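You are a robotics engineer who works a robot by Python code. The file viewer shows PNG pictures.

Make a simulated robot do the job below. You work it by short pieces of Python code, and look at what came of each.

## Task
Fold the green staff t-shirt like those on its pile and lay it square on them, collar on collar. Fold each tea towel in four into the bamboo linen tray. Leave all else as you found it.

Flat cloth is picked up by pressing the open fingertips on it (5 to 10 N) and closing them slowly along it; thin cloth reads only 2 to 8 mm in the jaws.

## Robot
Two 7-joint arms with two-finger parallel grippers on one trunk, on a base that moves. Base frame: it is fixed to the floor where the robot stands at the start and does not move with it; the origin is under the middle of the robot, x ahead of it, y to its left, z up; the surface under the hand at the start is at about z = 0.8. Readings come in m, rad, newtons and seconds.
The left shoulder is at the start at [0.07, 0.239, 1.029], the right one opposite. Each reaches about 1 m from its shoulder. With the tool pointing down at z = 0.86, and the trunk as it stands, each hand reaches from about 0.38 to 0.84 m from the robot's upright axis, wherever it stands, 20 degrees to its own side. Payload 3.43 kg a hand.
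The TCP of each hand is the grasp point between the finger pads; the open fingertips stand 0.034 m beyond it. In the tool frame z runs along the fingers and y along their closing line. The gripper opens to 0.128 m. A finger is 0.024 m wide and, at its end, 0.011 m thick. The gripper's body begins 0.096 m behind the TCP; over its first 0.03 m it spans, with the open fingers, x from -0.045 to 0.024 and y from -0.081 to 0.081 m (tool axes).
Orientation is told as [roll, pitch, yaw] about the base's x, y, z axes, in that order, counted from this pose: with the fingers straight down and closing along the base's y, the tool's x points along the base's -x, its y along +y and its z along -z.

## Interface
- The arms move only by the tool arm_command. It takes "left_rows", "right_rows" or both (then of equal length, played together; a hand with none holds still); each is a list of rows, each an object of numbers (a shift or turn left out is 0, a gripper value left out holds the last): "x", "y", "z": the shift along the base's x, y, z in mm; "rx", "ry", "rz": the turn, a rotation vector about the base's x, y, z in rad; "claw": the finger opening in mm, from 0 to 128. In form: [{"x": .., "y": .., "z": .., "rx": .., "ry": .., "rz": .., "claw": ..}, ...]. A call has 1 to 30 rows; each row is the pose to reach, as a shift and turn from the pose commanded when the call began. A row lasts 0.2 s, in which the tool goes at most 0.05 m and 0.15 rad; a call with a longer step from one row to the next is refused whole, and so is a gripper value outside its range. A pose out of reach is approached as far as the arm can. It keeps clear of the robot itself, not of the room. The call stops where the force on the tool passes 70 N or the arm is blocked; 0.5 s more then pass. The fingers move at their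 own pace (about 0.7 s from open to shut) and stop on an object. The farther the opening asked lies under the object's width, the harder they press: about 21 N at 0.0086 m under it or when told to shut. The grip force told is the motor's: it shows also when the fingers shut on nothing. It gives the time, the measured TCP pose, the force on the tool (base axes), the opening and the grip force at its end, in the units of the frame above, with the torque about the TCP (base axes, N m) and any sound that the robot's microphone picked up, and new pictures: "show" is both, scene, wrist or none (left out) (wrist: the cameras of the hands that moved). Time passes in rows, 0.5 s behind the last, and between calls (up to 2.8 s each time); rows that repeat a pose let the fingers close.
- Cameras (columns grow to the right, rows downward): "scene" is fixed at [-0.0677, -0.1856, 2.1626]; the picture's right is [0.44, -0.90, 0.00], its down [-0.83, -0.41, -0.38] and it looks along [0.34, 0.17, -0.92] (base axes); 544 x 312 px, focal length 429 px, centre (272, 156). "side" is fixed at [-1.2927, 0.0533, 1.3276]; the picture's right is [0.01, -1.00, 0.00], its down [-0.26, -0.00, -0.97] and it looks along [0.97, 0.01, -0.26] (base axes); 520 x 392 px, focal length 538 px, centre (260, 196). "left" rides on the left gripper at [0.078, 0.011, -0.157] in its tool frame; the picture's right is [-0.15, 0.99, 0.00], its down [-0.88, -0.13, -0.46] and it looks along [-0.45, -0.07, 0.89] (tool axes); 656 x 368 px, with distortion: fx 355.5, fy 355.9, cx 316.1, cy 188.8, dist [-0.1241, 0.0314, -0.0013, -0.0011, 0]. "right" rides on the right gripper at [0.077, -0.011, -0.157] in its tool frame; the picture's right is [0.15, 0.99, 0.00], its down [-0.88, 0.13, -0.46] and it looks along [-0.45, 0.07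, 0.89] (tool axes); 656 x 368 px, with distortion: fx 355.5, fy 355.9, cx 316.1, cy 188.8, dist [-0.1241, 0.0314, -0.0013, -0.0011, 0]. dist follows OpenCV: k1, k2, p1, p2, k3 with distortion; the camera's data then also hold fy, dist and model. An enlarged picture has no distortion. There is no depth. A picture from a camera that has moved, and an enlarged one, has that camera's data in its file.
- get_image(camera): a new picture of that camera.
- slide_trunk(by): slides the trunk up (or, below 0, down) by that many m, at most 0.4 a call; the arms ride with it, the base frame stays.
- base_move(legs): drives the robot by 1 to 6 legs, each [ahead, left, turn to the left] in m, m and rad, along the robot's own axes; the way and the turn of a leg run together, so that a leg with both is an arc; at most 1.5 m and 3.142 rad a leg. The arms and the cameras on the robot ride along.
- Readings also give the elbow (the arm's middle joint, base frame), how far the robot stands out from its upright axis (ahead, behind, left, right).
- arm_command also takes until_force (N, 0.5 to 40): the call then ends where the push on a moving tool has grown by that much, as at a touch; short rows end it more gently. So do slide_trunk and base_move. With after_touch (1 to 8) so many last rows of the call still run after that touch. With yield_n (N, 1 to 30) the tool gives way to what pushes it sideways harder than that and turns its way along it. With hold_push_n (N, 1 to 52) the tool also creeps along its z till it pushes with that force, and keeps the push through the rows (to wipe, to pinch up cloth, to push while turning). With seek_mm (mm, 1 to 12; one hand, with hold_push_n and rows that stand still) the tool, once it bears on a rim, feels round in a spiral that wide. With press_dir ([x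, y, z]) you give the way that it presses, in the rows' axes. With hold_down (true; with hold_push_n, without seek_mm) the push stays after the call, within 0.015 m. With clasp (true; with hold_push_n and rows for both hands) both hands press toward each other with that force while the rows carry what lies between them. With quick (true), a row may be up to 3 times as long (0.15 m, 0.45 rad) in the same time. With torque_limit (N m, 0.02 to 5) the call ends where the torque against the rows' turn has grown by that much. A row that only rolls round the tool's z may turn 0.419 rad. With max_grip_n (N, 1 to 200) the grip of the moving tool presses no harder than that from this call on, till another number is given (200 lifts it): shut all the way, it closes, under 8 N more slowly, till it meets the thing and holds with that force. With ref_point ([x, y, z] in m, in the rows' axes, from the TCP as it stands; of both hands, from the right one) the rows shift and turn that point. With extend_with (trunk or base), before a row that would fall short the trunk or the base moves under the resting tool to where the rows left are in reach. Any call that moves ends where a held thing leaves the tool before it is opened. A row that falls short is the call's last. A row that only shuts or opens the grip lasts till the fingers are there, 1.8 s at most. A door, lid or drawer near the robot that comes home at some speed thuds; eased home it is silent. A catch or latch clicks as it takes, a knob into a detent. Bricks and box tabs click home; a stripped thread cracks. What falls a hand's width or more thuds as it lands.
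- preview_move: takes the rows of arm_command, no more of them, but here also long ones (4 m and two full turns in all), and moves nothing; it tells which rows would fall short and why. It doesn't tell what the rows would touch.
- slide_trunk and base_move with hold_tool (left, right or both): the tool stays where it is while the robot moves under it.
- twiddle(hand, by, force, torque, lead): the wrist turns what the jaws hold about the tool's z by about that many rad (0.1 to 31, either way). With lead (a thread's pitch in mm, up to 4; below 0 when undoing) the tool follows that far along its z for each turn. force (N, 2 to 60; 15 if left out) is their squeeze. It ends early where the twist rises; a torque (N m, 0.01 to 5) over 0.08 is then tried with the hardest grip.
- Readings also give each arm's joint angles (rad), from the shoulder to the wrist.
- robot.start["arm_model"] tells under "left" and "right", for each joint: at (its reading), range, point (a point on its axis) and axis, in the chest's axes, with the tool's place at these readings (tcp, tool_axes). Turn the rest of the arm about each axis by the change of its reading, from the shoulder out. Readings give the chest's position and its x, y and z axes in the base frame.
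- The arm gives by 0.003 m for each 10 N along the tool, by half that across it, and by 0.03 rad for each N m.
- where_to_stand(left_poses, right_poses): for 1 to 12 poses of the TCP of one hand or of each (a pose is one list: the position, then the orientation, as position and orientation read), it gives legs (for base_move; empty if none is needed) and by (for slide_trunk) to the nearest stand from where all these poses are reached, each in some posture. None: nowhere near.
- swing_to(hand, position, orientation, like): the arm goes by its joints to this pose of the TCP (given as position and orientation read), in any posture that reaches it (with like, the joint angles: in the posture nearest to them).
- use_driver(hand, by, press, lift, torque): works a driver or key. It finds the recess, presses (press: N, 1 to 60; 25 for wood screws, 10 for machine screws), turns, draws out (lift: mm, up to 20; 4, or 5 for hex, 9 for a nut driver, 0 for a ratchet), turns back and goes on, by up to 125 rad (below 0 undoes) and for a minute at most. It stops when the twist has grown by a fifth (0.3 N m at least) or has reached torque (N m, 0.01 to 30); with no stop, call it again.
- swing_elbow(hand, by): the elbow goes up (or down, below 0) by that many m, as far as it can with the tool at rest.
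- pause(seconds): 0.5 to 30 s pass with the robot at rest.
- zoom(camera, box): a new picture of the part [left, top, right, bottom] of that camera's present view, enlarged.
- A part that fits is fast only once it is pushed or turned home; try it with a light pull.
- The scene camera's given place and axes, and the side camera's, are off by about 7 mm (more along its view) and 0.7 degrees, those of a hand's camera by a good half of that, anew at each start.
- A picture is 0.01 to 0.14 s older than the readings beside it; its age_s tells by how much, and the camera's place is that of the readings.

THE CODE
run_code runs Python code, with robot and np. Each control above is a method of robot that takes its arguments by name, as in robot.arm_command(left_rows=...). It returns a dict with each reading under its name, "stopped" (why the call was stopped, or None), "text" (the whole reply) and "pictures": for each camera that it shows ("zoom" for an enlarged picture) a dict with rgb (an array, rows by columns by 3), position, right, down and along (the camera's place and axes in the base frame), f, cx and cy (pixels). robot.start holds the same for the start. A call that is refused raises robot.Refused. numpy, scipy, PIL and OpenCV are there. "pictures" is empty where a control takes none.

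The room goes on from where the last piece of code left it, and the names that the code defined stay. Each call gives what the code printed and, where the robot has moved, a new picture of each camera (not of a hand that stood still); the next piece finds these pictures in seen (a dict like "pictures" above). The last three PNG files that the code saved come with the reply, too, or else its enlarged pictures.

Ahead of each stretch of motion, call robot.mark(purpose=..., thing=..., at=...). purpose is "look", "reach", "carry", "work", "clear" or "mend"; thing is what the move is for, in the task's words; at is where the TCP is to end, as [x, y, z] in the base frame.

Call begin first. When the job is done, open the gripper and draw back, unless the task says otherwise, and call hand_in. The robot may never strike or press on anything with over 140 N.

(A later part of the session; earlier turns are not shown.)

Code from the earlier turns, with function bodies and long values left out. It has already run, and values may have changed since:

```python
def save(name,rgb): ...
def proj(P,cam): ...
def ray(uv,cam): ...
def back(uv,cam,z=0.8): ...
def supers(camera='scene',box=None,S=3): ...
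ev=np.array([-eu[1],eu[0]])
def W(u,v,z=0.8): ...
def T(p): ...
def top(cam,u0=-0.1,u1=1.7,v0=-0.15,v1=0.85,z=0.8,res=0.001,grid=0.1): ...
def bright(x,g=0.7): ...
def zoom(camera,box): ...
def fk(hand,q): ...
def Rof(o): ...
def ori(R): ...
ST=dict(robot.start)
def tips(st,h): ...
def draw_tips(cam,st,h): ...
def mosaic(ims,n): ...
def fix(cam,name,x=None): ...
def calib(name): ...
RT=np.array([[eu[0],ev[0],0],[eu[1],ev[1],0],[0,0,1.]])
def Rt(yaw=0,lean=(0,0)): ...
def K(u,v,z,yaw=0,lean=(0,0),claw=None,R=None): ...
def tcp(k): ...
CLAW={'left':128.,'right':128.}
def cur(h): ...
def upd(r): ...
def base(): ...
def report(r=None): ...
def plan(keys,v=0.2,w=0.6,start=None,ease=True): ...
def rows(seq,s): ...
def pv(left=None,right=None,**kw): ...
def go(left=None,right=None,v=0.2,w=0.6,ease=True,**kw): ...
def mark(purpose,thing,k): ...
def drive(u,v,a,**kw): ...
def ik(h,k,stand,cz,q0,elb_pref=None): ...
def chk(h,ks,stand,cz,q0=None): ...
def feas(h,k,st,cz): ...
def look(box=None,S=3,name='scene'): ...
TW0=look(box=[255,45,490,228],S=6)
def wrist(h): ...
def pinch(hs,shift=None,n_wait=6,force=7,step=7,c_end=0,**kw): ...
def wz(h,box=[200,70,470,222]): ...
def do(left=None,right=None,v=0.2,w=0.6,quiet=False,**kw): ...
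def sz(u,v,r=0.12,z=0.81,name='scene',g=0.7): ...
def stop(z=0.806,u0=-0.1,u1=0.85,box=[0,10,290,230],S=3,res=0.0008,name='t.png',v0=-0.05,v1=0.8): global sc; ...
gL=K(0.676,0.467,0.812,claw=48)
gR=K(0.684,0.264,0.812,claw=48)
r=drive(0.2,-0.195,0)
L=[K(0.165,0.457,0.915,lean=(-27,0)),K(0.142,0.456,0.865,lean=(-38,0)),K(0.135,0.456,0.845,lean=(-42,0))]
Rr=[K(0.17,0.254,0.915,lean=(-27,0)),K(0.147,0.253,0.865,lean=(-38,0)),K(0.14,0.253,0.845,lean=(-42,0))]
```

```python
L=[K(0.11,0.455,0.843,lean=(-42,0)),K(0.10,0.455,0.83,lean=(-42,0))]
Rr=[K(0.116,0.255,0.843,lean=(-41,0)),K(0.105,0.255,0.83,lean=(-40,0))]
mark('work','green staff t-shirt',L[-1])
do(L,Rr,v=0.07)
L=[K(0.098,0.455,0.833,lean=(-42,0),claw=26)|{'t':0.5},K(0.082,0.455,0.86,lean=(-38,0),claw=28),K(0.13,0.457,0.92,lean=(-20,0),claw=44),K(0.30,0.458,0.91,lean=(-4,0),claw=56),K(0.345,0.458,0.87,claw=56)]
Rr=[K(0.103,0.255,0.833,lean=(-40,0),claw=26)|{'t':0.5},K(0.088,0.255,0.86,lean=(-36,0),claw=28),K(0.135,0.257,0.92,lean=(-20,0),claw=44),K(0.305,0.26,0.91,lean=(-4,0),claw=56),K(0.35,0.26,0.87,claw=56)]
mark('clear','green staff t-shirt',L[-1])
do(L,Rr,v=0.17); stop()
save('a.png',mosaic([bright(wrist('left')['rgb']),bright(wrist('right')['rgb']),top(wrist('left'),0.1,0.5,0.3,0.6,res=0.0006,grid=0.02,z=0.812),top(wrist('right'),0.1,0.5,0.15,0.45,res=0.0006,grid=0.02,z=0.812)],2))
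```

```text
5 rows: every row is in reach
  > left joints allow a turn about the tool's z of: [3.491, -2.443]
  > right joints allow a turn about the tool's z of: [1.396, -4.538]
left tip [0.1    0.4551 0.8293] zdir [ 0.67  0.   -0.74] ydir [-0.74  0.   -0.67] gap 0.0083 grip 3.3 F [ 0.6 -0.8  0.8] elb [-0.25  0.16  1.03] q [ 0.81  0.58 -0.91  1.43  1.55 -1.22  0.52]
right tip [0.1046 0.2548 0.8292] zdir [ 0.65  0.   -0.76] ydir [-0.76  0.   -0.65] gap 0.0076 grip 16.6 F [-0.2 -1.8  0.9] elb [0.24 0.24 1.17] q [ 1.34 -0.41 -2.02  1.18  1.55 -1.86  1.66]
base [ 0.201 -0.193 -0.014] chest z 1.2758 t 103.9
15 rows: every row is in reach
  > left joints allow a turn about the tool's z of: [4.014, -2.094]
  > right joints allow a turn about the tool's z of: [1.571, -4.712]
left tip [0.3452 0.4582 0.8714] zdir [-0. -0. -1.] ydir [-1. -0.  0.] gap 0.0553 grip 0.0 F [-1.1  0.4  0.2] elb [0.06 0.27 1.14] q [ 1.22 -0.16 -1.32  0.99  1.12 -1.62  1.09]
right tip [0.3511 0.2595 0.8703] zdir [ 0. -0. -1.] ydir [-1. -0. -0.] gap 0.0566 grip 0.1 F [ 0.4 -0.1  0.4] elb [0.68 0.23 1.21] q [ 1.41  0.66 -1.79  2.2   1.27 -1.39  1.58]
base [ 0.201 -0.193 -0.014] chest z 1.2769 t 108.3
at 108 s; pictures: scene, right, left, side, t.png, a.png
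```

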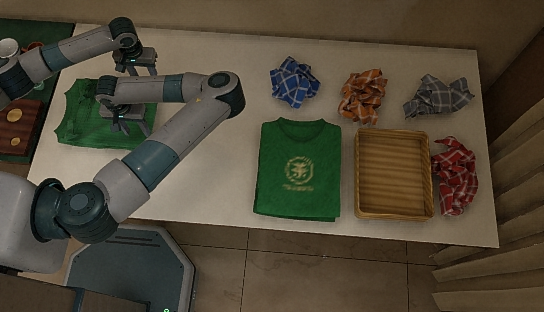

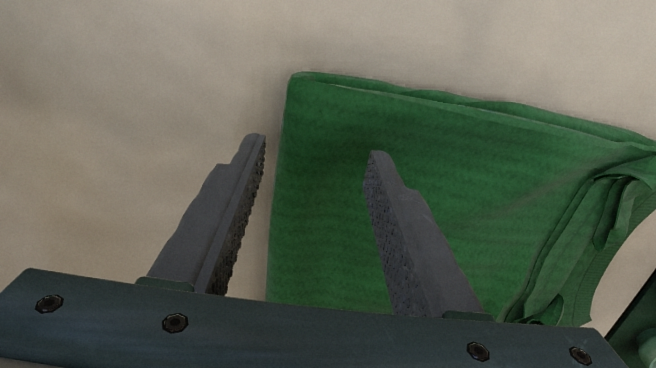

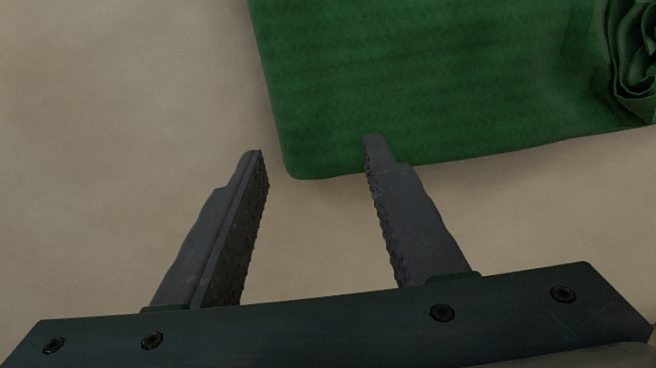

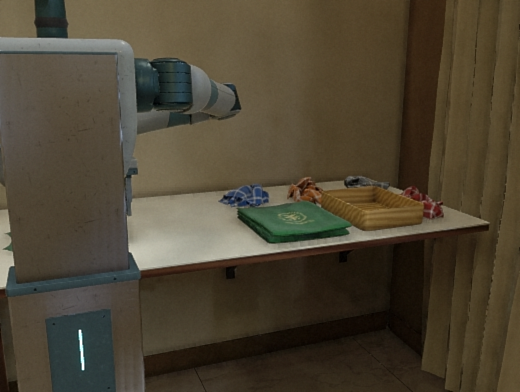

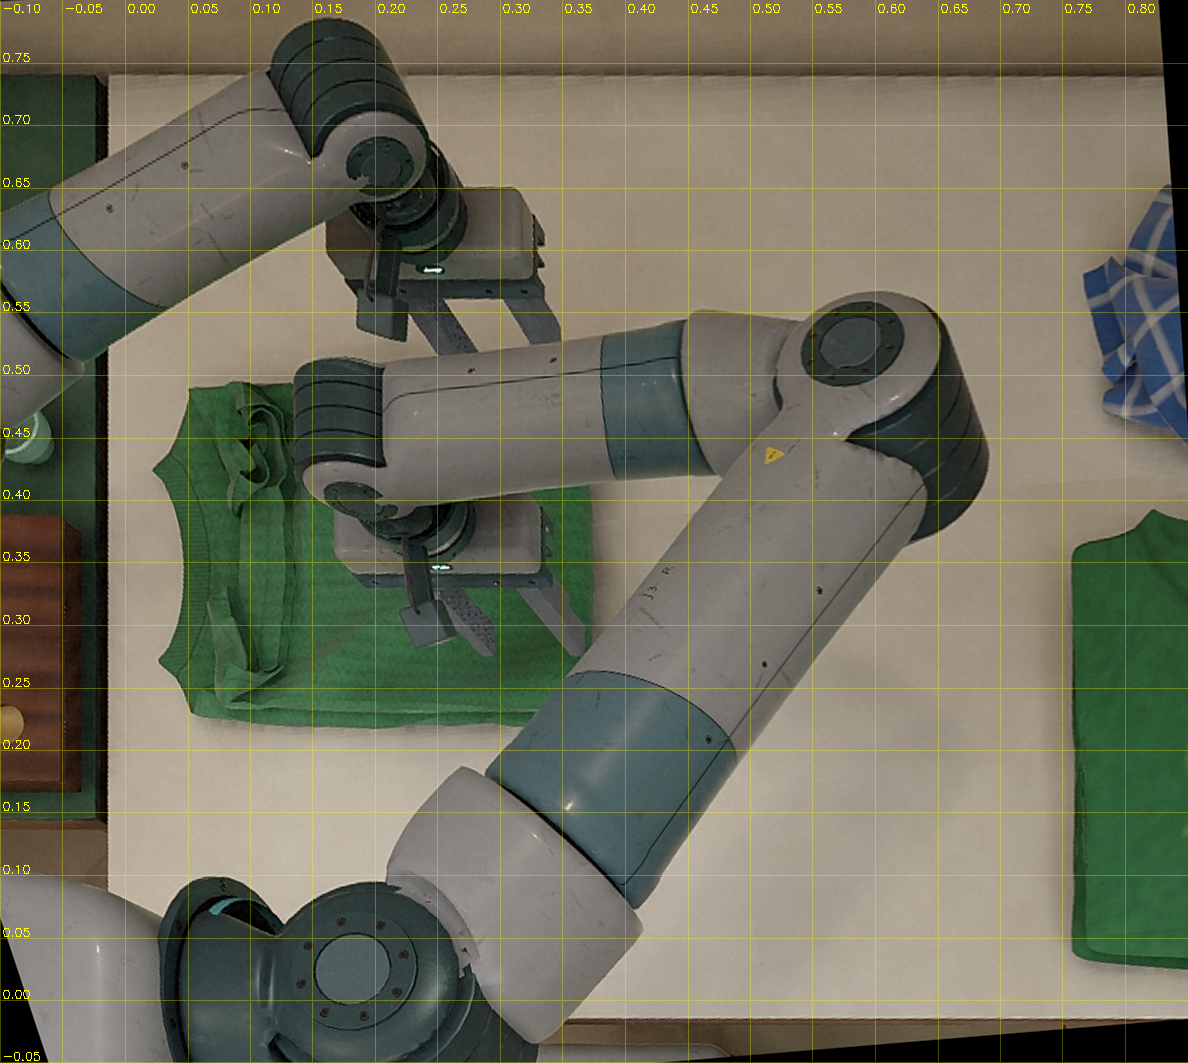

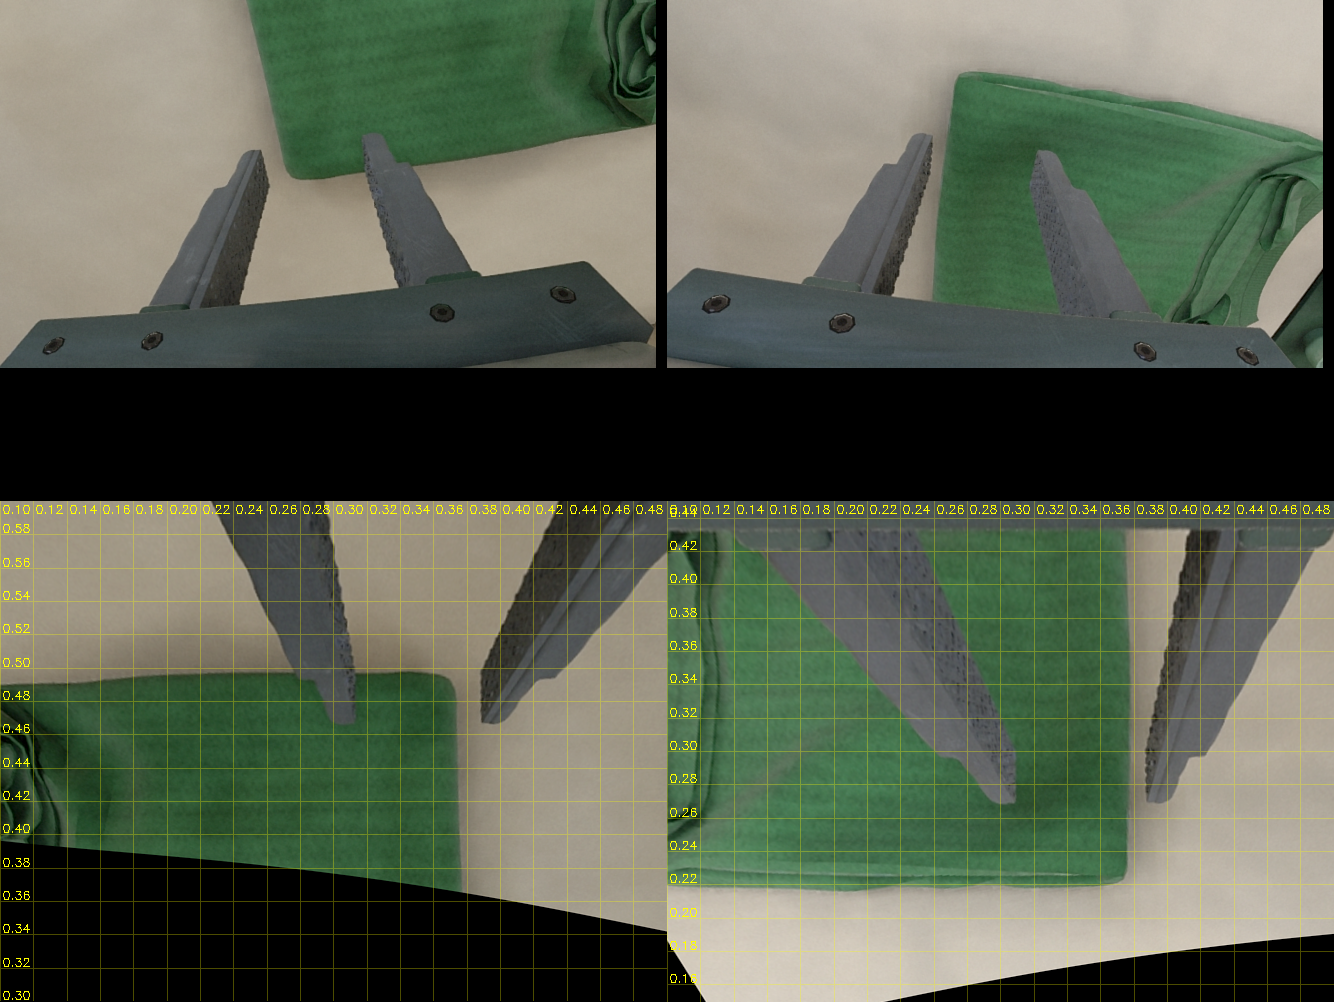

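```python
def pair(u,v,z,ang,half,lean,yl=-180,yr=0):
    """both hands about a middle; ang: turn of the pair (0: left is far)"""
    a=np.radians(ang); d=np.array([-np.sin(a),np.cos(a)])*half
    return K(u+d[0],v+d[1],z,yaw=yl+ang,lean=lean),K(u-d[0],v-d[1],z,yaw=yr+ang,lean=lean)
H=0.104
seq=[pair(0.34,0.359,0.808,0,H,(7,0)),pair(0.32,0.359,0.95,0,H,(0,-5)),pair(0.28,0.359,1.15,0,H,(0,-15)),pair(0.24,0.37,1.21,45,H,(0,-25)),pair(0.2,0.38,1.22,90,H,(0,-30))]
for cz in (1.278,):
    chk('left',[s[0] for s in seq],(0.2,-0.193,0),cz,np.array([1.2,-0.16,-1.3,1,1.1,-1.6,-2.05])); chk('right',[s[1] for s in seq],(0.2,-0.193,0),cz)
seq2=[pair(0.9,0.33,1.19,91,H,(0,-35)),pair(0.9,0.2,1.02,91,H,(0,-50)),pair(0.9,0.06,0.865,91,H,(0,-65)),pair(0.9,0.0,0.89,91,H,(0,-65))]
for sv in(-0.42,-0.5):
    chk('left',[s[0] for s in seq2],(0.9,sv,0),1.278,np.array([1.2,0.3,-1.3,1,1.1,-1.6,-0.5])); chk('right',[s[1] for s in seq2],(0.9,sv,0),1.278,np.array([1.2,0.3,-1.3,1,1.1,-1.6,-0.5]))
# height of the pile from scene and side
def tri(obs):
    A_=np.zeros((3,3)); b=np.zeros(3)
    for uv,c in obs:
        d=ray(uv,c); d=d/np.linalg.norm(d); M=np.eye(3)-np.outer(d,d); A_+=M; b+=M@c['position']
    p=np.linalg.solve(A_,b); return p,[np.round(proj(p,c)[0]-uv,1) for uv,c in obs]
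SDn=look(box=[200,160,460,270],S=6,name='side'); save('a.png',bright(SDn['rgb']))
```

```text
left [0.34 0.46 0.81] err 0.000 0.000 q [ 1.18 -0.3  -1.39  0.65  1.04 -1.55 -2.19] elbow [0.12 0.25 1.13]
left [0.32 0.46 0.95] err 0.000 0.000 q [ 1.29 -0.07 -1.27  1.19  1.1  -1.72 -1.97] elbow [0.02 0.28 1.17]
left [0.28 0.46 1.15] err 0.000 0.000 q [ 1.53  0.02 -1.14  1.43  1.19 -1.93 -1.87] elbow [-0.02  0.3   1.28]
left [0.17 0.44 1.21] err 0.000 0.000 q [ 1.6   0.3  -1.12  1.81  1.25 -1.96 -1.  ] elbow [-0.14  0.29  1.31]
left [0.1  0.38 1.22] err 0.000 0.000 q [ 1.65  0.5  -1.12  2.14  1.35 -1.96 -0.06] elbow [-0.22  0.26  1.32]
right [0.34 0.26 0.81] err 0.000 0.000 q [ 1.27  0.7  -1.82  2.12  1.15 -1.21  1.5 ] elbow [0.69 0.2  1.17]
right [0.32 0.26 0.95] err 0.000 0.000 q [ 1.54  0.59 -1.73  2.3   1.35 -1.47  1.72] elbow [0.66 0.25 1.26]
right [0.28 0.26 1.15] err 0.000 0.000 q [ 1.9   0.48 -1.5   2.32  1.69 -1.61  1.84] elbow [0.61 0.24 1.41]
right [0.31 0.3  1.21] err 0.000 0.000 q [ 1.98  0.58 -1.44  2.31  1.63 -1.67  0.95] elbow [0.65 0.22 1.43]
right [0.3  0.38 1.22] err 0.000 0.000 q [ 1.97  0.56 -1.52  2.14  1.48 -1.61  0.  ] elbow [0.64 0.22 1.43]
left [0.8  0.33 1.19] err 0.000 0.000 q [ 1.54  0.43 -1.16  1.7   1.01 -1.72 -0.45] elbow [0.51 0.05 1.28]
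left [0.8  0.2  1.02] err 0.000 0.000 q [ 1.16  0.56 -1.38  2.31  0.4  -1.79 -0.06] elbow [ 0.46 -0.    1.14]
left [0.8  0.06 0.86] err 0.000 0.000 q [ 0.77  0.53 -1.88  2.34 -0.53 -1.89  0.14] elbow [ 0.47 -0.09  1.  ]
left [ 0.8  -0.    0.89] err 0.002 0.010 q [ 0.54  0.52 -1.77  2.46 -0.75 -1.96 -0.1 ] elbow [ 0.48 -0.16  0.94]
right [1.   0.33 1.19] err 0.000 0.000 q [ 1.55  0.42 -1.18  1.68  1.01 -1.72 -0.49] elbow [1.29 0.05 1.28]
right [1.   0.2  1.02] err 0.000 0.000 q [ 1.17  0.55 -1.39  2.29  0.4  -1.78 -0.1 ] elbow [1.34 0.   1.14]
right [1.   0.06 0.86] err 0.000 0.000 q [ 0.79  0.52 -1.89  2.33 -0.51 -1.9   0.11] elbow [ 1.33 -0.09  1.  ]
right [1.   0.   0.89] err 0.001 0.004 q [ 0.54  0.52 -1.75  2.46 -0.74 -1.96 -0.14] elbow [ 1.32 -0.16  0.94]
left [0.8  0.33 1.19] err 0.000 0.000 q [ 1.57  0.35 -1.2   1.38  0.99 -1.58 -0.64] elbow [ 0.55 -0.02  1.29]
left [0.8  0.2  1.02] err 0.000 0.000 q [ 1.18  0.54 -1.33  2.07  0.43 -1.6  -0.19] elbow [ 0.47 -0.08  1.14]
left [0.8  0.06 0.86] err 0.000 0.000 q [ 0.78  0.57 -1.69  2.21 -0.41 -1.67  0.08] elbow [ 0.46 -0.17  1.01]
left [ 0.8  -0.    0.89] err 0.000 0.000 q [ 0.74  0.55 -1.73  2.37 -0.5  -1.85  0.03] elbow [ 0.46 -0.18  0.99]
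right [1.   0.33 1.19] err 0.000 0.000 q [ 1.58  0.33 -1.21  1.35  0.99 -1.57 -0.67] elbow [ 1.25 -0.02  1.29]
right [1.   0.2  1.02] err 0.000 0.000 q [ 1.19  0.53 -1.34  2.06  0.43 -1.6  -0.22] elbow [ 1.33 -0.07  1.14]
right [1.   0.06 0.86] err 0.000 0.000 q [ 0.8   0.56 -1.7   2.2  -0.4  -1.68  0.05] elbow [ 1.34 -0.16  1.01]
right [1.   0.   0.89] err 0.000 0.000 q [ 0.75  0.54 -1.74  2.36 -0.48 -1.85 -0.  ] elbow [ 1.34 -0.17  0.99]
at 108 s; pictures: a.png
```

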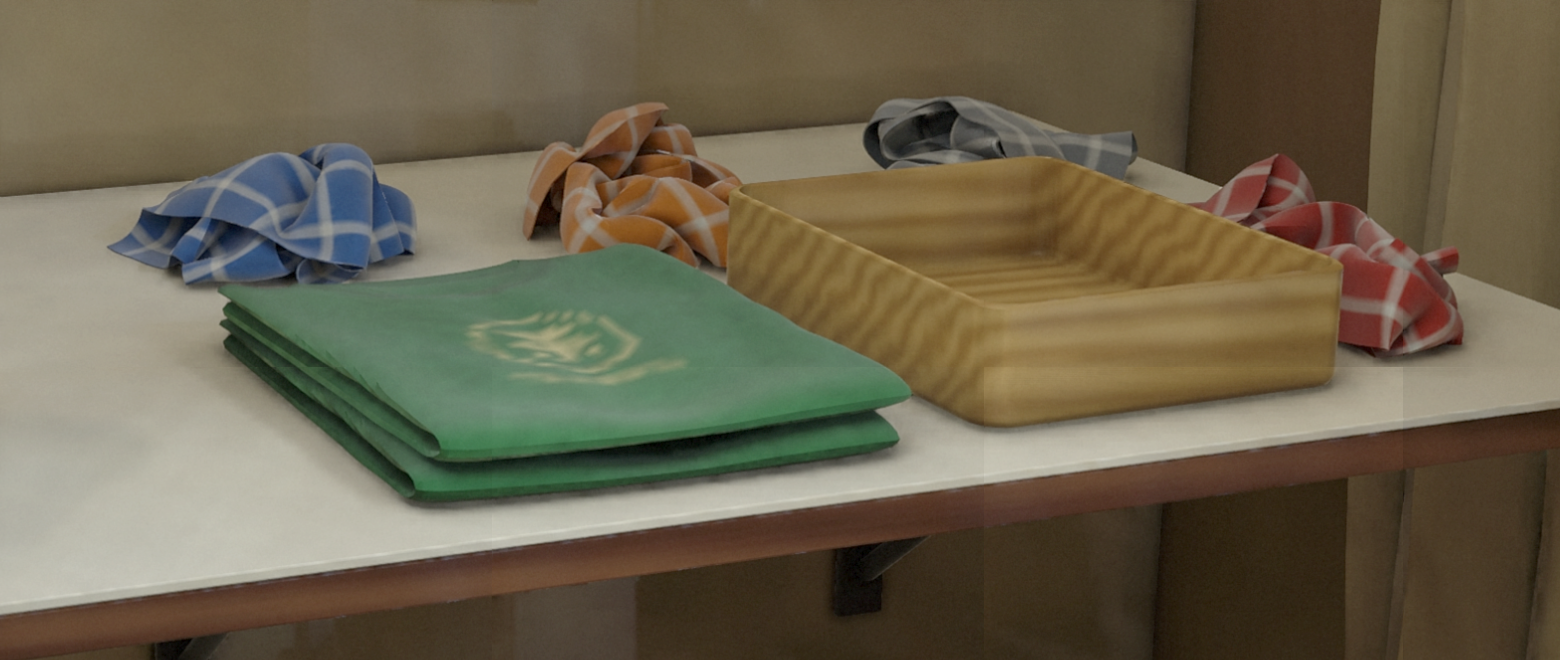

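```python
for n,a,b in [('pile nl',(12,997),(438,455)),('pile nr',(512,1030),(912,393)),('logo',(265,750),(553,335)),('pile fl',(45,468),(220,291)),('tray nl',(630,1002),(992,306)),('tray nr',(1068,1028),(1340,268)),('tray fl',(626,500),(735,191)),('tray fr',(1033,524),(1048,159))]:
    p,e=tri([(a,TW0),(b,SDn)]); print(n,T(p).round(3),e)
gL=K(0.357,0.463,0.83,yaw=-180,lean=(7,0),claw=54); gR=K(0.359,0.255,0.83,lean=(7,0),claw=54)
mark('reach','green staff t-shirt',gL)
# the left hand only rolls, in long steps
rv=np.array([0,0,-1.])
r=upd(robot.arm_command(left_rows=[dict(rz=float(-a),claw=54.) for a in np.linspace(0,2.8,8)[1:]])); CLAW['left']=54.
do([gL,K(0.357,0.463,0.814,yaw=-180,lean=(7,0))],[gR,K(0.359,0.255,0.814,lean=(7,0))],v=0.08)
save('a.png',mosaic([wz('left'),wz('right')],2))
```

```text
pile nl [0.77  0.036 0.828] [array([-3.6, -2.4]), array([4.7, 0.8])]
pile nr [1.038 0.039 0.83 ] [array([-1.5, -1.2]), array([1.9, 0. ])]
logo [0.898 0.184 0.837] [array([-0.7, -0.6]), array([1., 0.])]
pile fl [0.762 0.349 0.832] [array([0.5, 0.1]), array([-0.4, -0.2])]
tray nl [1.093 0.049 0.869] [array([-3.6, -2.7]), array([4.4, 0.1])]
tray nr [1.319 0.054 0.867] [array([-2.7, -2.1]), array([ 2.9, -0.2])]
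tray fl [1.091 0.339 0.865] [array([-0.6, -0.5]), array([ 0.7, -0. ])]
tray fr [1.316 0.343 0.866] [array([-1.8, -1.3]), array([ 1.9, -0. ])]
6 rows: every row is in reach
  > left joints allow a turn about the tool's z of: [0.873, -5.236]
  > right joints allow a turn about the tool's z of: [1.571, -4.712]
left tip [0.3583 0.4624 0.8139] zdir [-0.12  0.01 -0.99] ydir [ 0.99  0.   -0.12] gap 0.0553 grip 0.1 F [-1.4  0.7  0.1] elb [0.13 0.25 1.16] q [ 1.27 -0.32 -1.63  0.66  1.29 -1.47 -2.12]
right tip [0.359  0.2549 0.8139] zdir [-0.13 -0.   -0.99] ydir [-0.99  0.    0.13] gap 0.0536 grip 0.1 F [0.3 0.3 0.4] elb [0.71 0.19 1.17] q [ 1.28  0.76 -1.81  2.16  1.15 -1.22  1.48]
base [ 0.201 -0.193 -0.014] chest z 1.2773 t 112.1
at 112 s; pictures: scene, right, left, side, a.png
```

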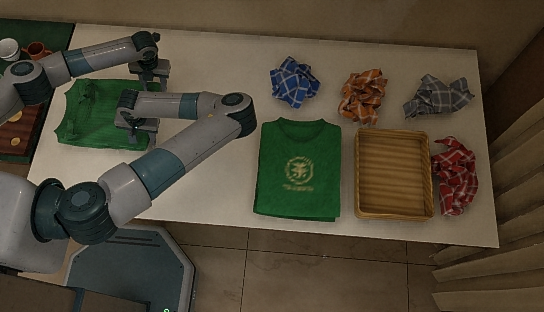

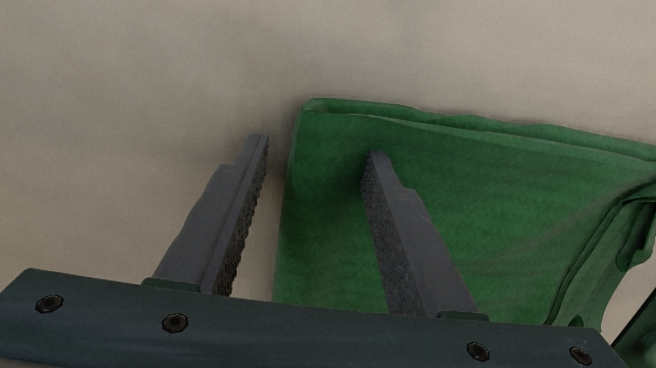

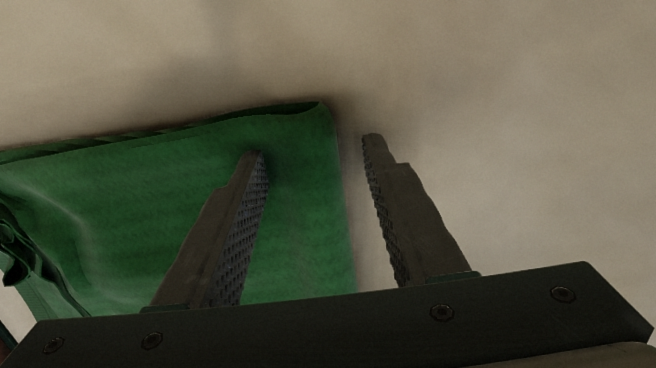

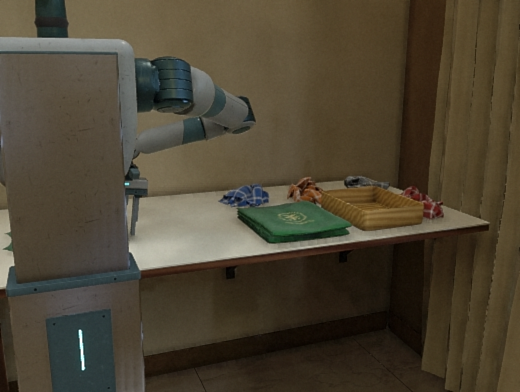

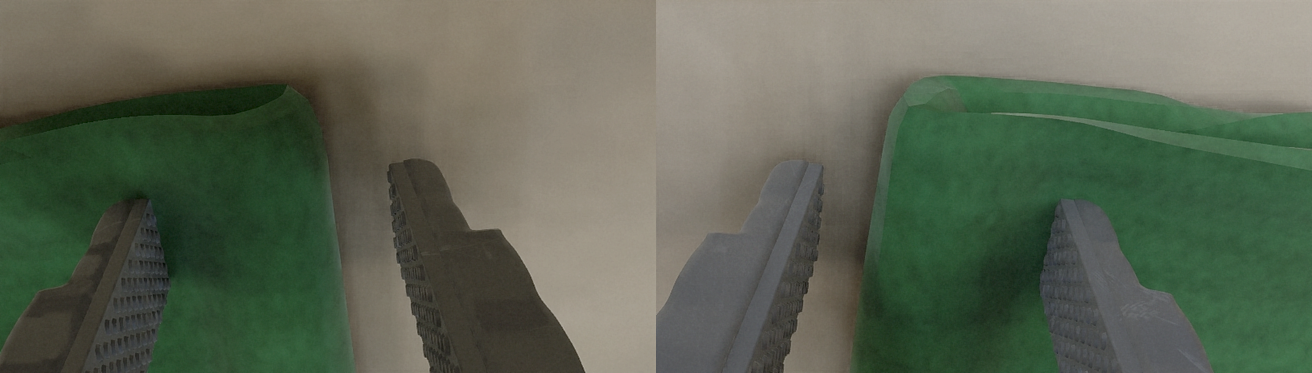

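```python
def pinch(hs,shift=None,n_wait=5,force=7,step=8,c_end=0,c_mid=14,**kw):
    c0=max(CLAW[h] for h in hs); n=int(np.ceil((c0-c_mid)/step)); R={}
    for h in hs:
        cs=[CLAW[h]]*n_wait+list(np.linspace(CLAW[h],c_mid,n+1)[1:])+[c_end]*2
        rr=[]
        for c in cs:
            d=np.zeros(3)
            if shift and h in shift: d=RT@np.array(list(shift[h])+[0.])*(CLAW[h]-max(c,c_mid-6))/2
            rr.append(dict(x=float(d[0]),y=float(d[1]),z=0.,claw=float(c)))
        R[h+'_rows']=rr
    r=upd(robot.arm_command(**R,hold_push_n=force,**kw))
    for h in hs: CLAW[h]=c_end
    return r
mark('reach','green staff t-shirt',K(0.337,0.463,0.806))
r=pinch(['left','right'],shift={'left':(-1,0),'right':(-1,0)},n_wait=4,force=7,c_mid=18); report(r)
save('a.png',mosaic([wz('left'),wz('right')],2))
assert min(ST['left_finger_gap'],ST['right_finger_gap'])>0.004
seq=[pair(0.33,0.359,0.85,0,H,(4,0)),pair(0.31,0.359,0.95,0,H,(0,-3))]
mark('carry','green staff t-shirt',pair(0.9,0.06,0.865,91,H,(0,-65))[0])
do([s[0] for s in seq],[s[1] for s in seq],v=0.12)
```

```text
> left joints allow a turn about the tool's z of: [0.873, -5.236]
  > right joints allow a turn about the tool's z of: [1.571, -4.887]
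left tip [0.3367 0.4623 0.8085] zdir [-0.12  0.01 -0.99] ydir [ 0.99 -0.   -0.12] gap 0.0083 grip 19.6 F [ 1.3 -0.4  7.3] elb [0.1  0.26 1.15] q [ 1.26 -0.26 -1.62  0.75  1.28 -1.47 -2.09]
right tip [0.3371 0.2562 0.8079] zdir [-0.13  0.01 -0.99] ydir [-0.99  0.    0.13] gap 0.0089 grip 21.4 F [2.7 1.7 5.2] elb [0.69 0.2  1.16] q [ 1.26  0.7  -1.8   2.15  1.12 -1.23  1.52]
base [ 0.201 -0.193 -0.014] chest z 1.2772 t 114.9
8 rows: every row is in reach
  > left joints allow a turn about the tool's z of: [1.047, -5.236]
  > right joints allow a turn about the tool's z of: [1.222, -4.712]
left tip [0.3087 0.4632 0.9471] zdir [-0.    0.05 -1.  ] ydir [ 1.  0. -0.] gap 0.0077 grip 18.3 F [-0.8 -0.6 -1.3] elb [0.   0.3  1.22] q [ 1.43 -0.02 -1.49  1.22  1.35 -1.58 -1.91]
right tip [0.3101 0.2543 0.9478] zdir [-0.    0.05 -1.  ] ydir [-1.  0.  0.] gap 0.0085 grip 20.9 F [-0.1  0.9 -0.8] elb [0.65 0.25 1.25] q [ 1.51  0.58 -1.68  2.29  1.38 -1.5   1.72]
base [ 0.201 -0.193 -0.014] chest z 1.2767 t 117.3
at 117 s; pictures: scene, right, left, side, a.png
```

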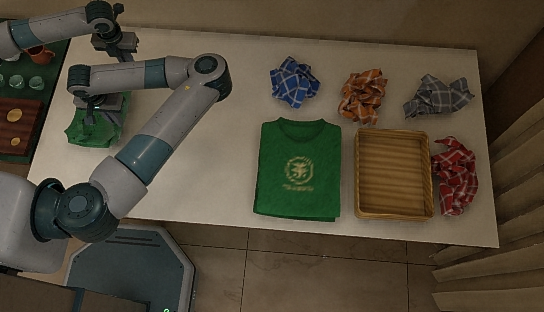

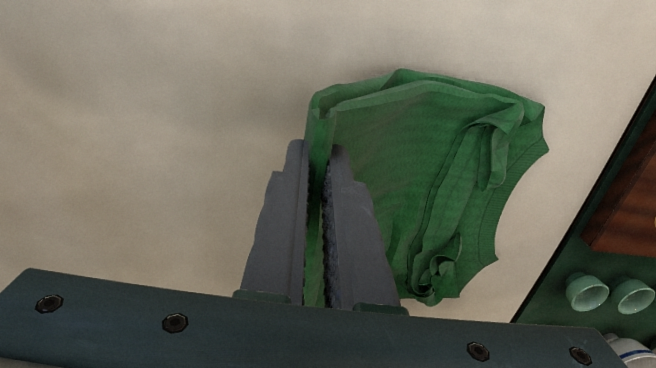

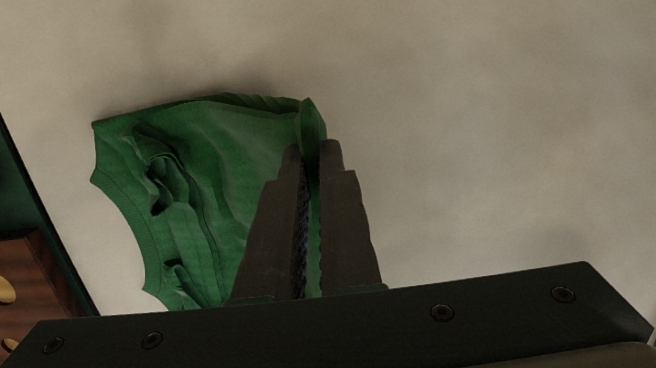

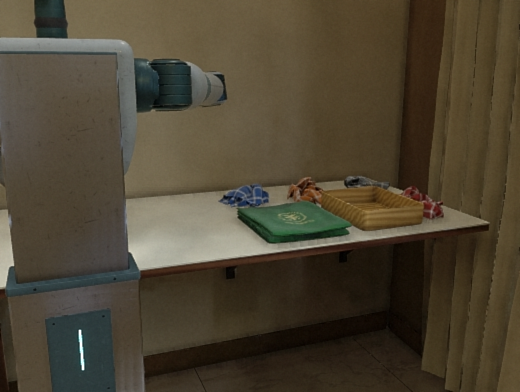

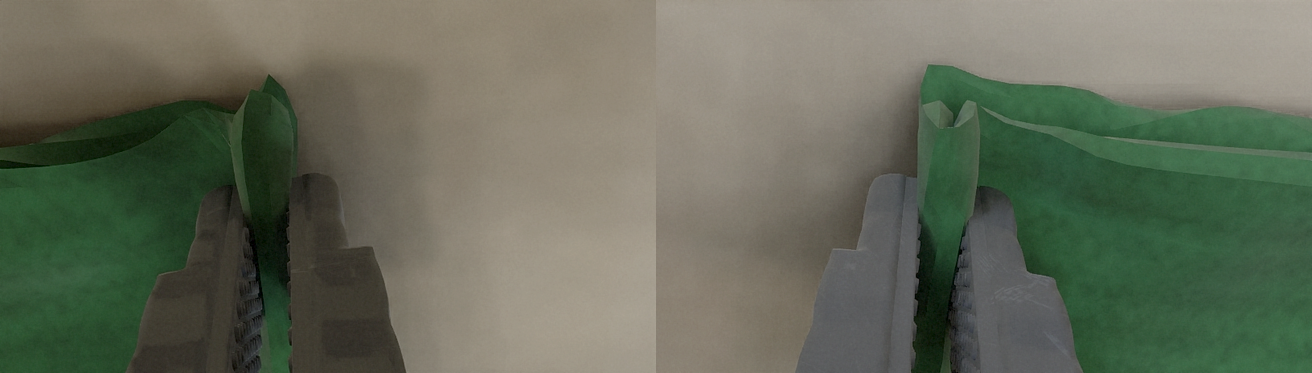

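```python
seq=[pair(0.28,0.359,1.08,0,H,(0,-10)),pair(0.27,0.36,1.17,4,H,(0,-16)),pair(0.24,0.37,1.21,45,H,(0,-25)),pair(0.2,0.40,1.22,91,H,(0,-32))]
do([s[0] for s in seq],[s[1] for s in seq],v=0.15,w=0.55)
r=drive(0.899,-0.46,0); report(r)
sc=look(box=[200,0,420,312],S=4); sd=look(box=[150,20,420,300],S=3,name='side')
save('a.png',mosaic([bright(sc['rgb']),bright(sd['rgb'])],2))
```

```text
23 rows: every row is in reach
  > left joints allow a turn about the tool's z of: [2.967, -2.967]
  > right joints allow a turn about the tool's z of: [3.142, -2.967]
left tip [0.095  0.3987 1.2194] zdir [-0.    0.53 -0.85] ydir [-0.01  0.85  0.53] gap 0.0074 grip 17.6 F [-0.7  0.8 -1.4] elb [-0.24  0.24  1.39] q [ 1.84  0.55 -1.37  2.14  1.38 -1.74 -0.  ]
right tip [0.3031 0.4018 1.2196] zdir [ 0.    0.53 -0.85] ydir [ 0.02 -0.85 -0.53] gap 0.0083 grip 20.9 F [-5.1 -2.9 -0.6] elb [0.64 0.24 1.4 ] q [ 1.89  0.55 -1.43  2.13  1.4  -1.69 -0.03]
base [ 0.201 -0.193 -0.014] chest z 1.2779 t 123.3
left tip [0.8037 0.1312 1.2194] zdir [-0.    0.53 -0.85] ydir [-0.01  0.85  0.53] gap 0.0074 grip 17.7 F [-0.9  0.6 -1.2] elb [ 0.47 -0.02  1.39] q [ 1.84  0.55 -1.37  2.14  1.38 -1.74 -0.  ]
right tip [1.0115 0.135  1.2198] zdir [ 0.    0.53 -0.85] ydir [ 0.01 -0.85 -0.53] gap 0.0083 grip 21.1 F [-4.8 -2.7 -0.7] elb [ 1.34 -0.03  1.4 ] q [ 1.89  0.55 -1.43  2.13  1.4  -1.69 -0.03]
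base [ 0.904 -0.456  0.157] chest z 1.2779 t 128.0
at 133 s; pictures: scene, right, left, side, a.png
```

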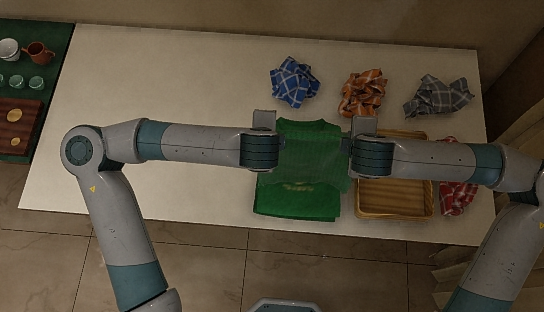

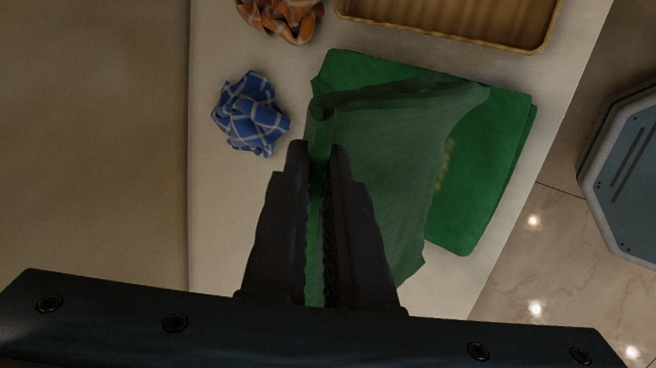

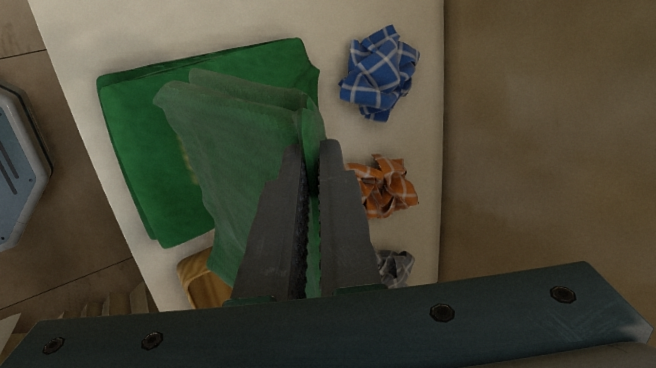

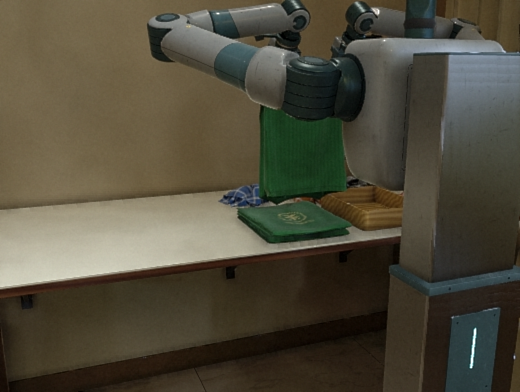

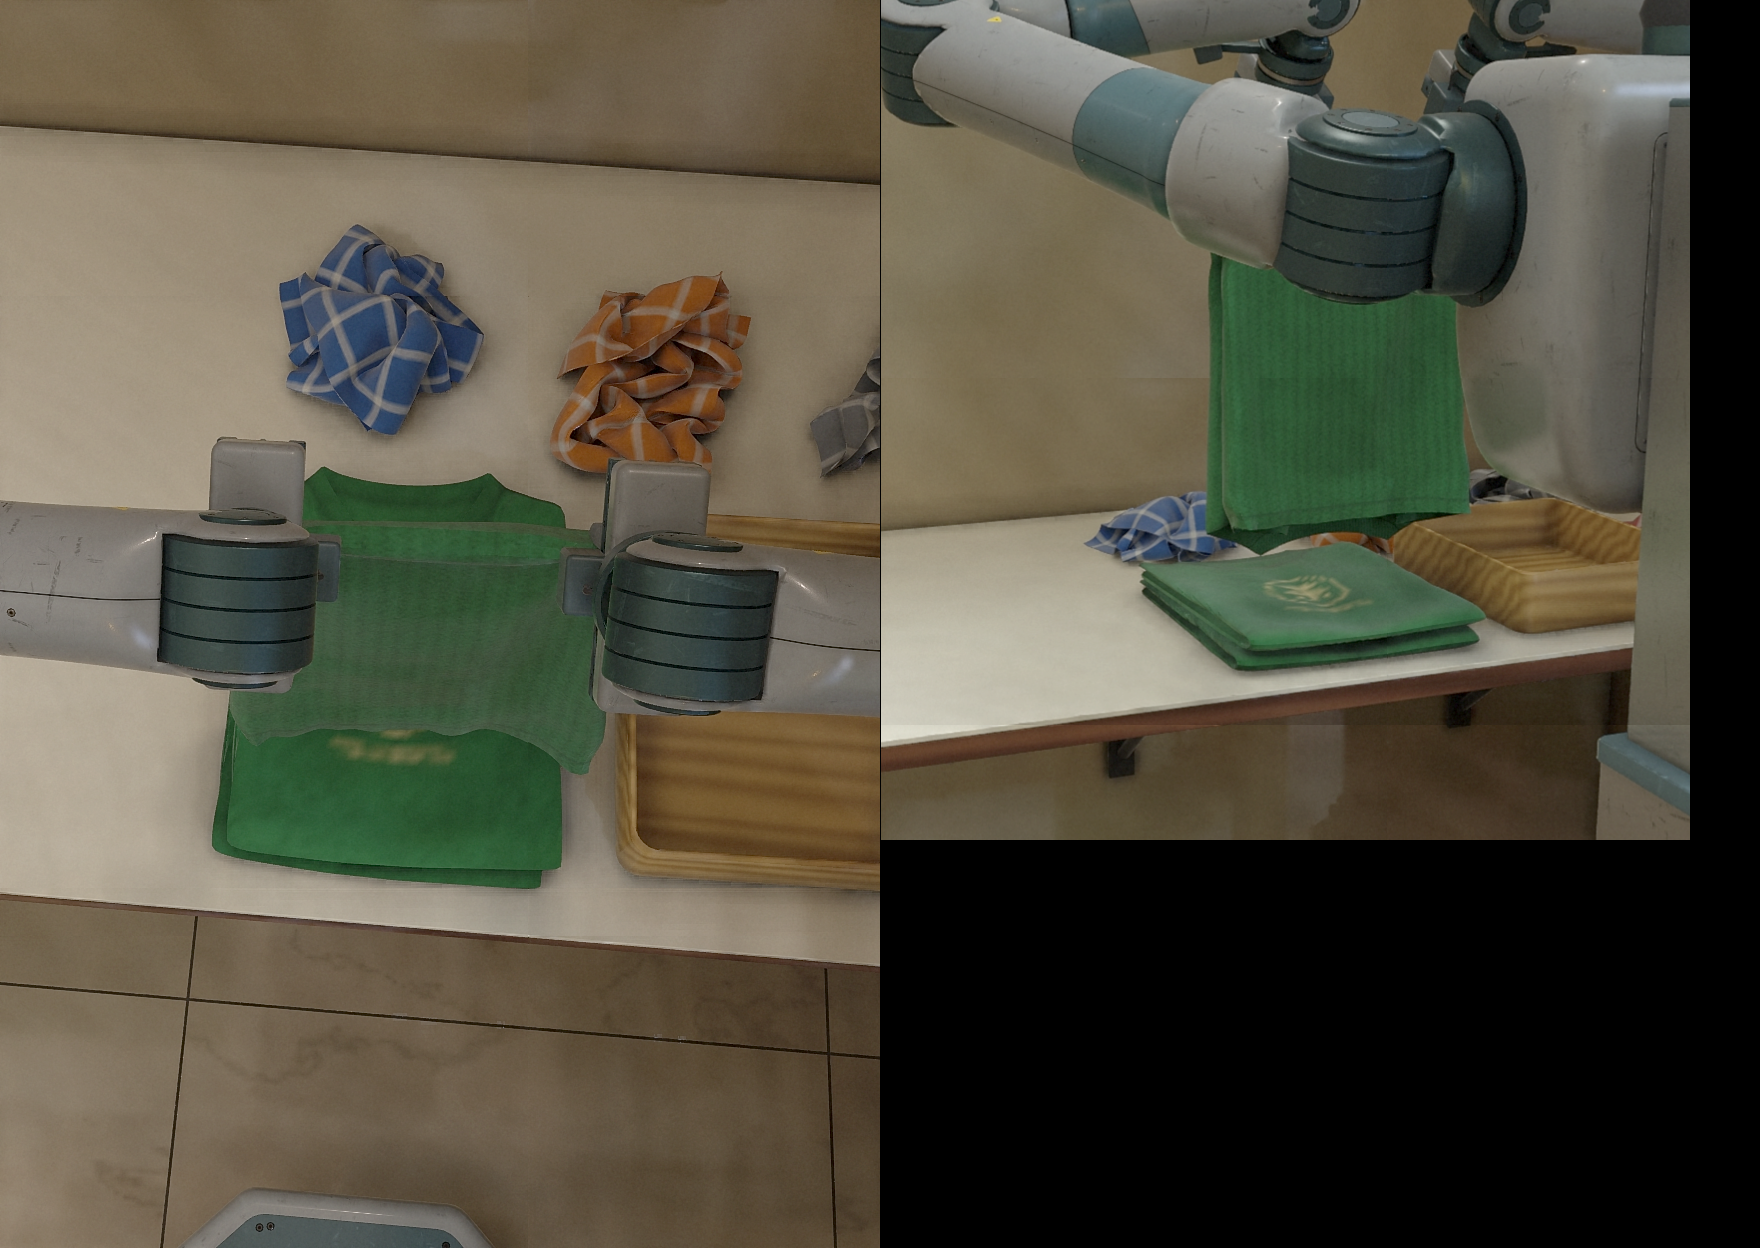

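```python
def backv(uv,cam,v):
    d=ray(uv,cam); n=np.array([ev[0],ev[1],0]); t=(v-T(cam['position'])[1])/(d@n); return cam['position']+t*d
for n,uv in dict(colL=(379,553),shL=(328,532),hemL=(346,529),hemR=(588,512)).items():
    print(n,[T(backv(uv,sd,v)).round(3) for v in(0.12,0.15)])
for n,a,b in [('hemL',(255,745),(346,529)),('hemR',(588,772),(588,512))]:
    p,e=tri([(a,sc),(b,sd)]); print(n,T(p).round(3),e)
```

```text
colL [array([0.814, 0.12 , 0.9  ]), array([0.826, 0.15 , 0.891])]
shL [array([0.757, 0.12 , 0.927]), array([0.769, 0.15 , 0.919])]
hemL [array([0.777, 0.12 , 0.929]), array([0.789, 0.15 , 0.92 ])]
hemR [array([1.059, 0.12 , 0.922]), array([1.076, 0.15 , 0.914])]
hemL [0.78  0.093 0.932] [array([-15. ,  -9.1]), array([13.1,  2.5])]
hemR [1.042 0.087 0.931] [array([-2.5, -1.8]), array([2.2, 0.1])]
at 133 s; pictures: none, as the robot has not moved
```

```python
wl=wrist('left'); wr=wrist('right')
for n,o in [('hemL',[((153,98),wl),((346,529),sd)]),('shL',[((189,70),wl),((328,532),sd)]),('hemR',[((490,88),wr),((588,512),sd)]),('hemR2',[((490,88),wr),((588,772),sc)])]:
    p,e=tri(o); print(n,T(p).round(3),e)
for n,uv,c in [('pile nl',(97,77),wl),('pile fl',(301,38),wl),('pile colL',(319,70),wl),('pile nr',(532,96),wr),('pile fr',(329,48),wr),('pile colR',(311,81),wr)]: print(n,T(back(uv,c,0.83)).round(3))
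```

```text
hemL [0.777 0.088 0.937] [array([  0.6, -10.5]), array([12. , -1.1])]
shL [0.766 0.137 0.923] [array([ 0.2, -1.7]), array([ 2. , -0.1])]
hemR [1.043 0.084 0.931] [array([-3.3,  2.8]), array([4.4, 0.7])]
hemR2 [1.045 0.083 0.935] [array([-2.2,  1.2]), array([2.4, 2.5])]
pile nl [0.758 0.033 0.83 ]
pile fl [0.762 0.351 0.83 ]
pile colL [0.821 0.378 0.83 ]
pile nr [1.042 0.033 0.83 ]
pile fr [1.037 0.359 0.83 ]
pile colR [0.974 0.384 0.83 ]
at 137 s; pictures: none, as the robot has not moved
```

```python
U=0.901
path=[(0.30,1.21,-34),(0.39,1.185,-36),(0.403,1.162,-37),(0.39,1.135,-38),(0.365,1.121,-39),(0.315,1.107,-41),(0.245,1.045,-46),(0.17,0.972,-53),(0.105,0.908,-60),(0.07,0.872,-65)]
seq=[pair(U,v,z,91,H,(0,l)) for v,z,l in path]
mark('carry','green staff t-shirt',seq[-1][0])
do([s[0] for s in seq],[s[1] for s in seq],v=0.12)
def pile_view(z=0.85):
    global sc,sd
    sc=look(box=[235,80,375,245],S=6); sd=look(box=[215,165,375,265],S=6,name='side')
    save('a.png',mosaic([top(sc,0.7,1.15,-0.05,0.48,res=0.0006,grid=0.05,z=z),bright(sd['rgb'])],2))
pile_view()
```

```text
33 rows: every row is in reach
  > left joints allow a turn about the tool's z of: [4.014, -4.363]
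  > right joints allow a turn about the tool's z of: [4.189, -4.014]
left tip [0.7974 0.0692 0.8715] zdir [-0.    0.9  -0.43] ydir [-0.02  0.43  0.9 ] gap 0.0074 grip 17.8 F [-2.   0.8 -0.4] elb [ 0.49 -0.06  1.06] q [ 1.03  0.5  -2.05  2.3  -0.33 -1.88  0.36]
right tip [1.0051 0.0723 0.8721] zdir [ 0.    0.91 -0.42] ydir [ 0.02 -0.42 -0.91] gap 0.0083 grip 20.6 F [-4.5 -4.3 -0.9] elb [ 1.31 -0.05  1.07] q [ 1.07  0.44 -2.08  2.28 -0.29 -1.9   0.36]
base [ 0.905 -0.456  0.157] chest z 1.2781 t 146.5
at 147 s; pictures: scene, right, left, side, a.png
```

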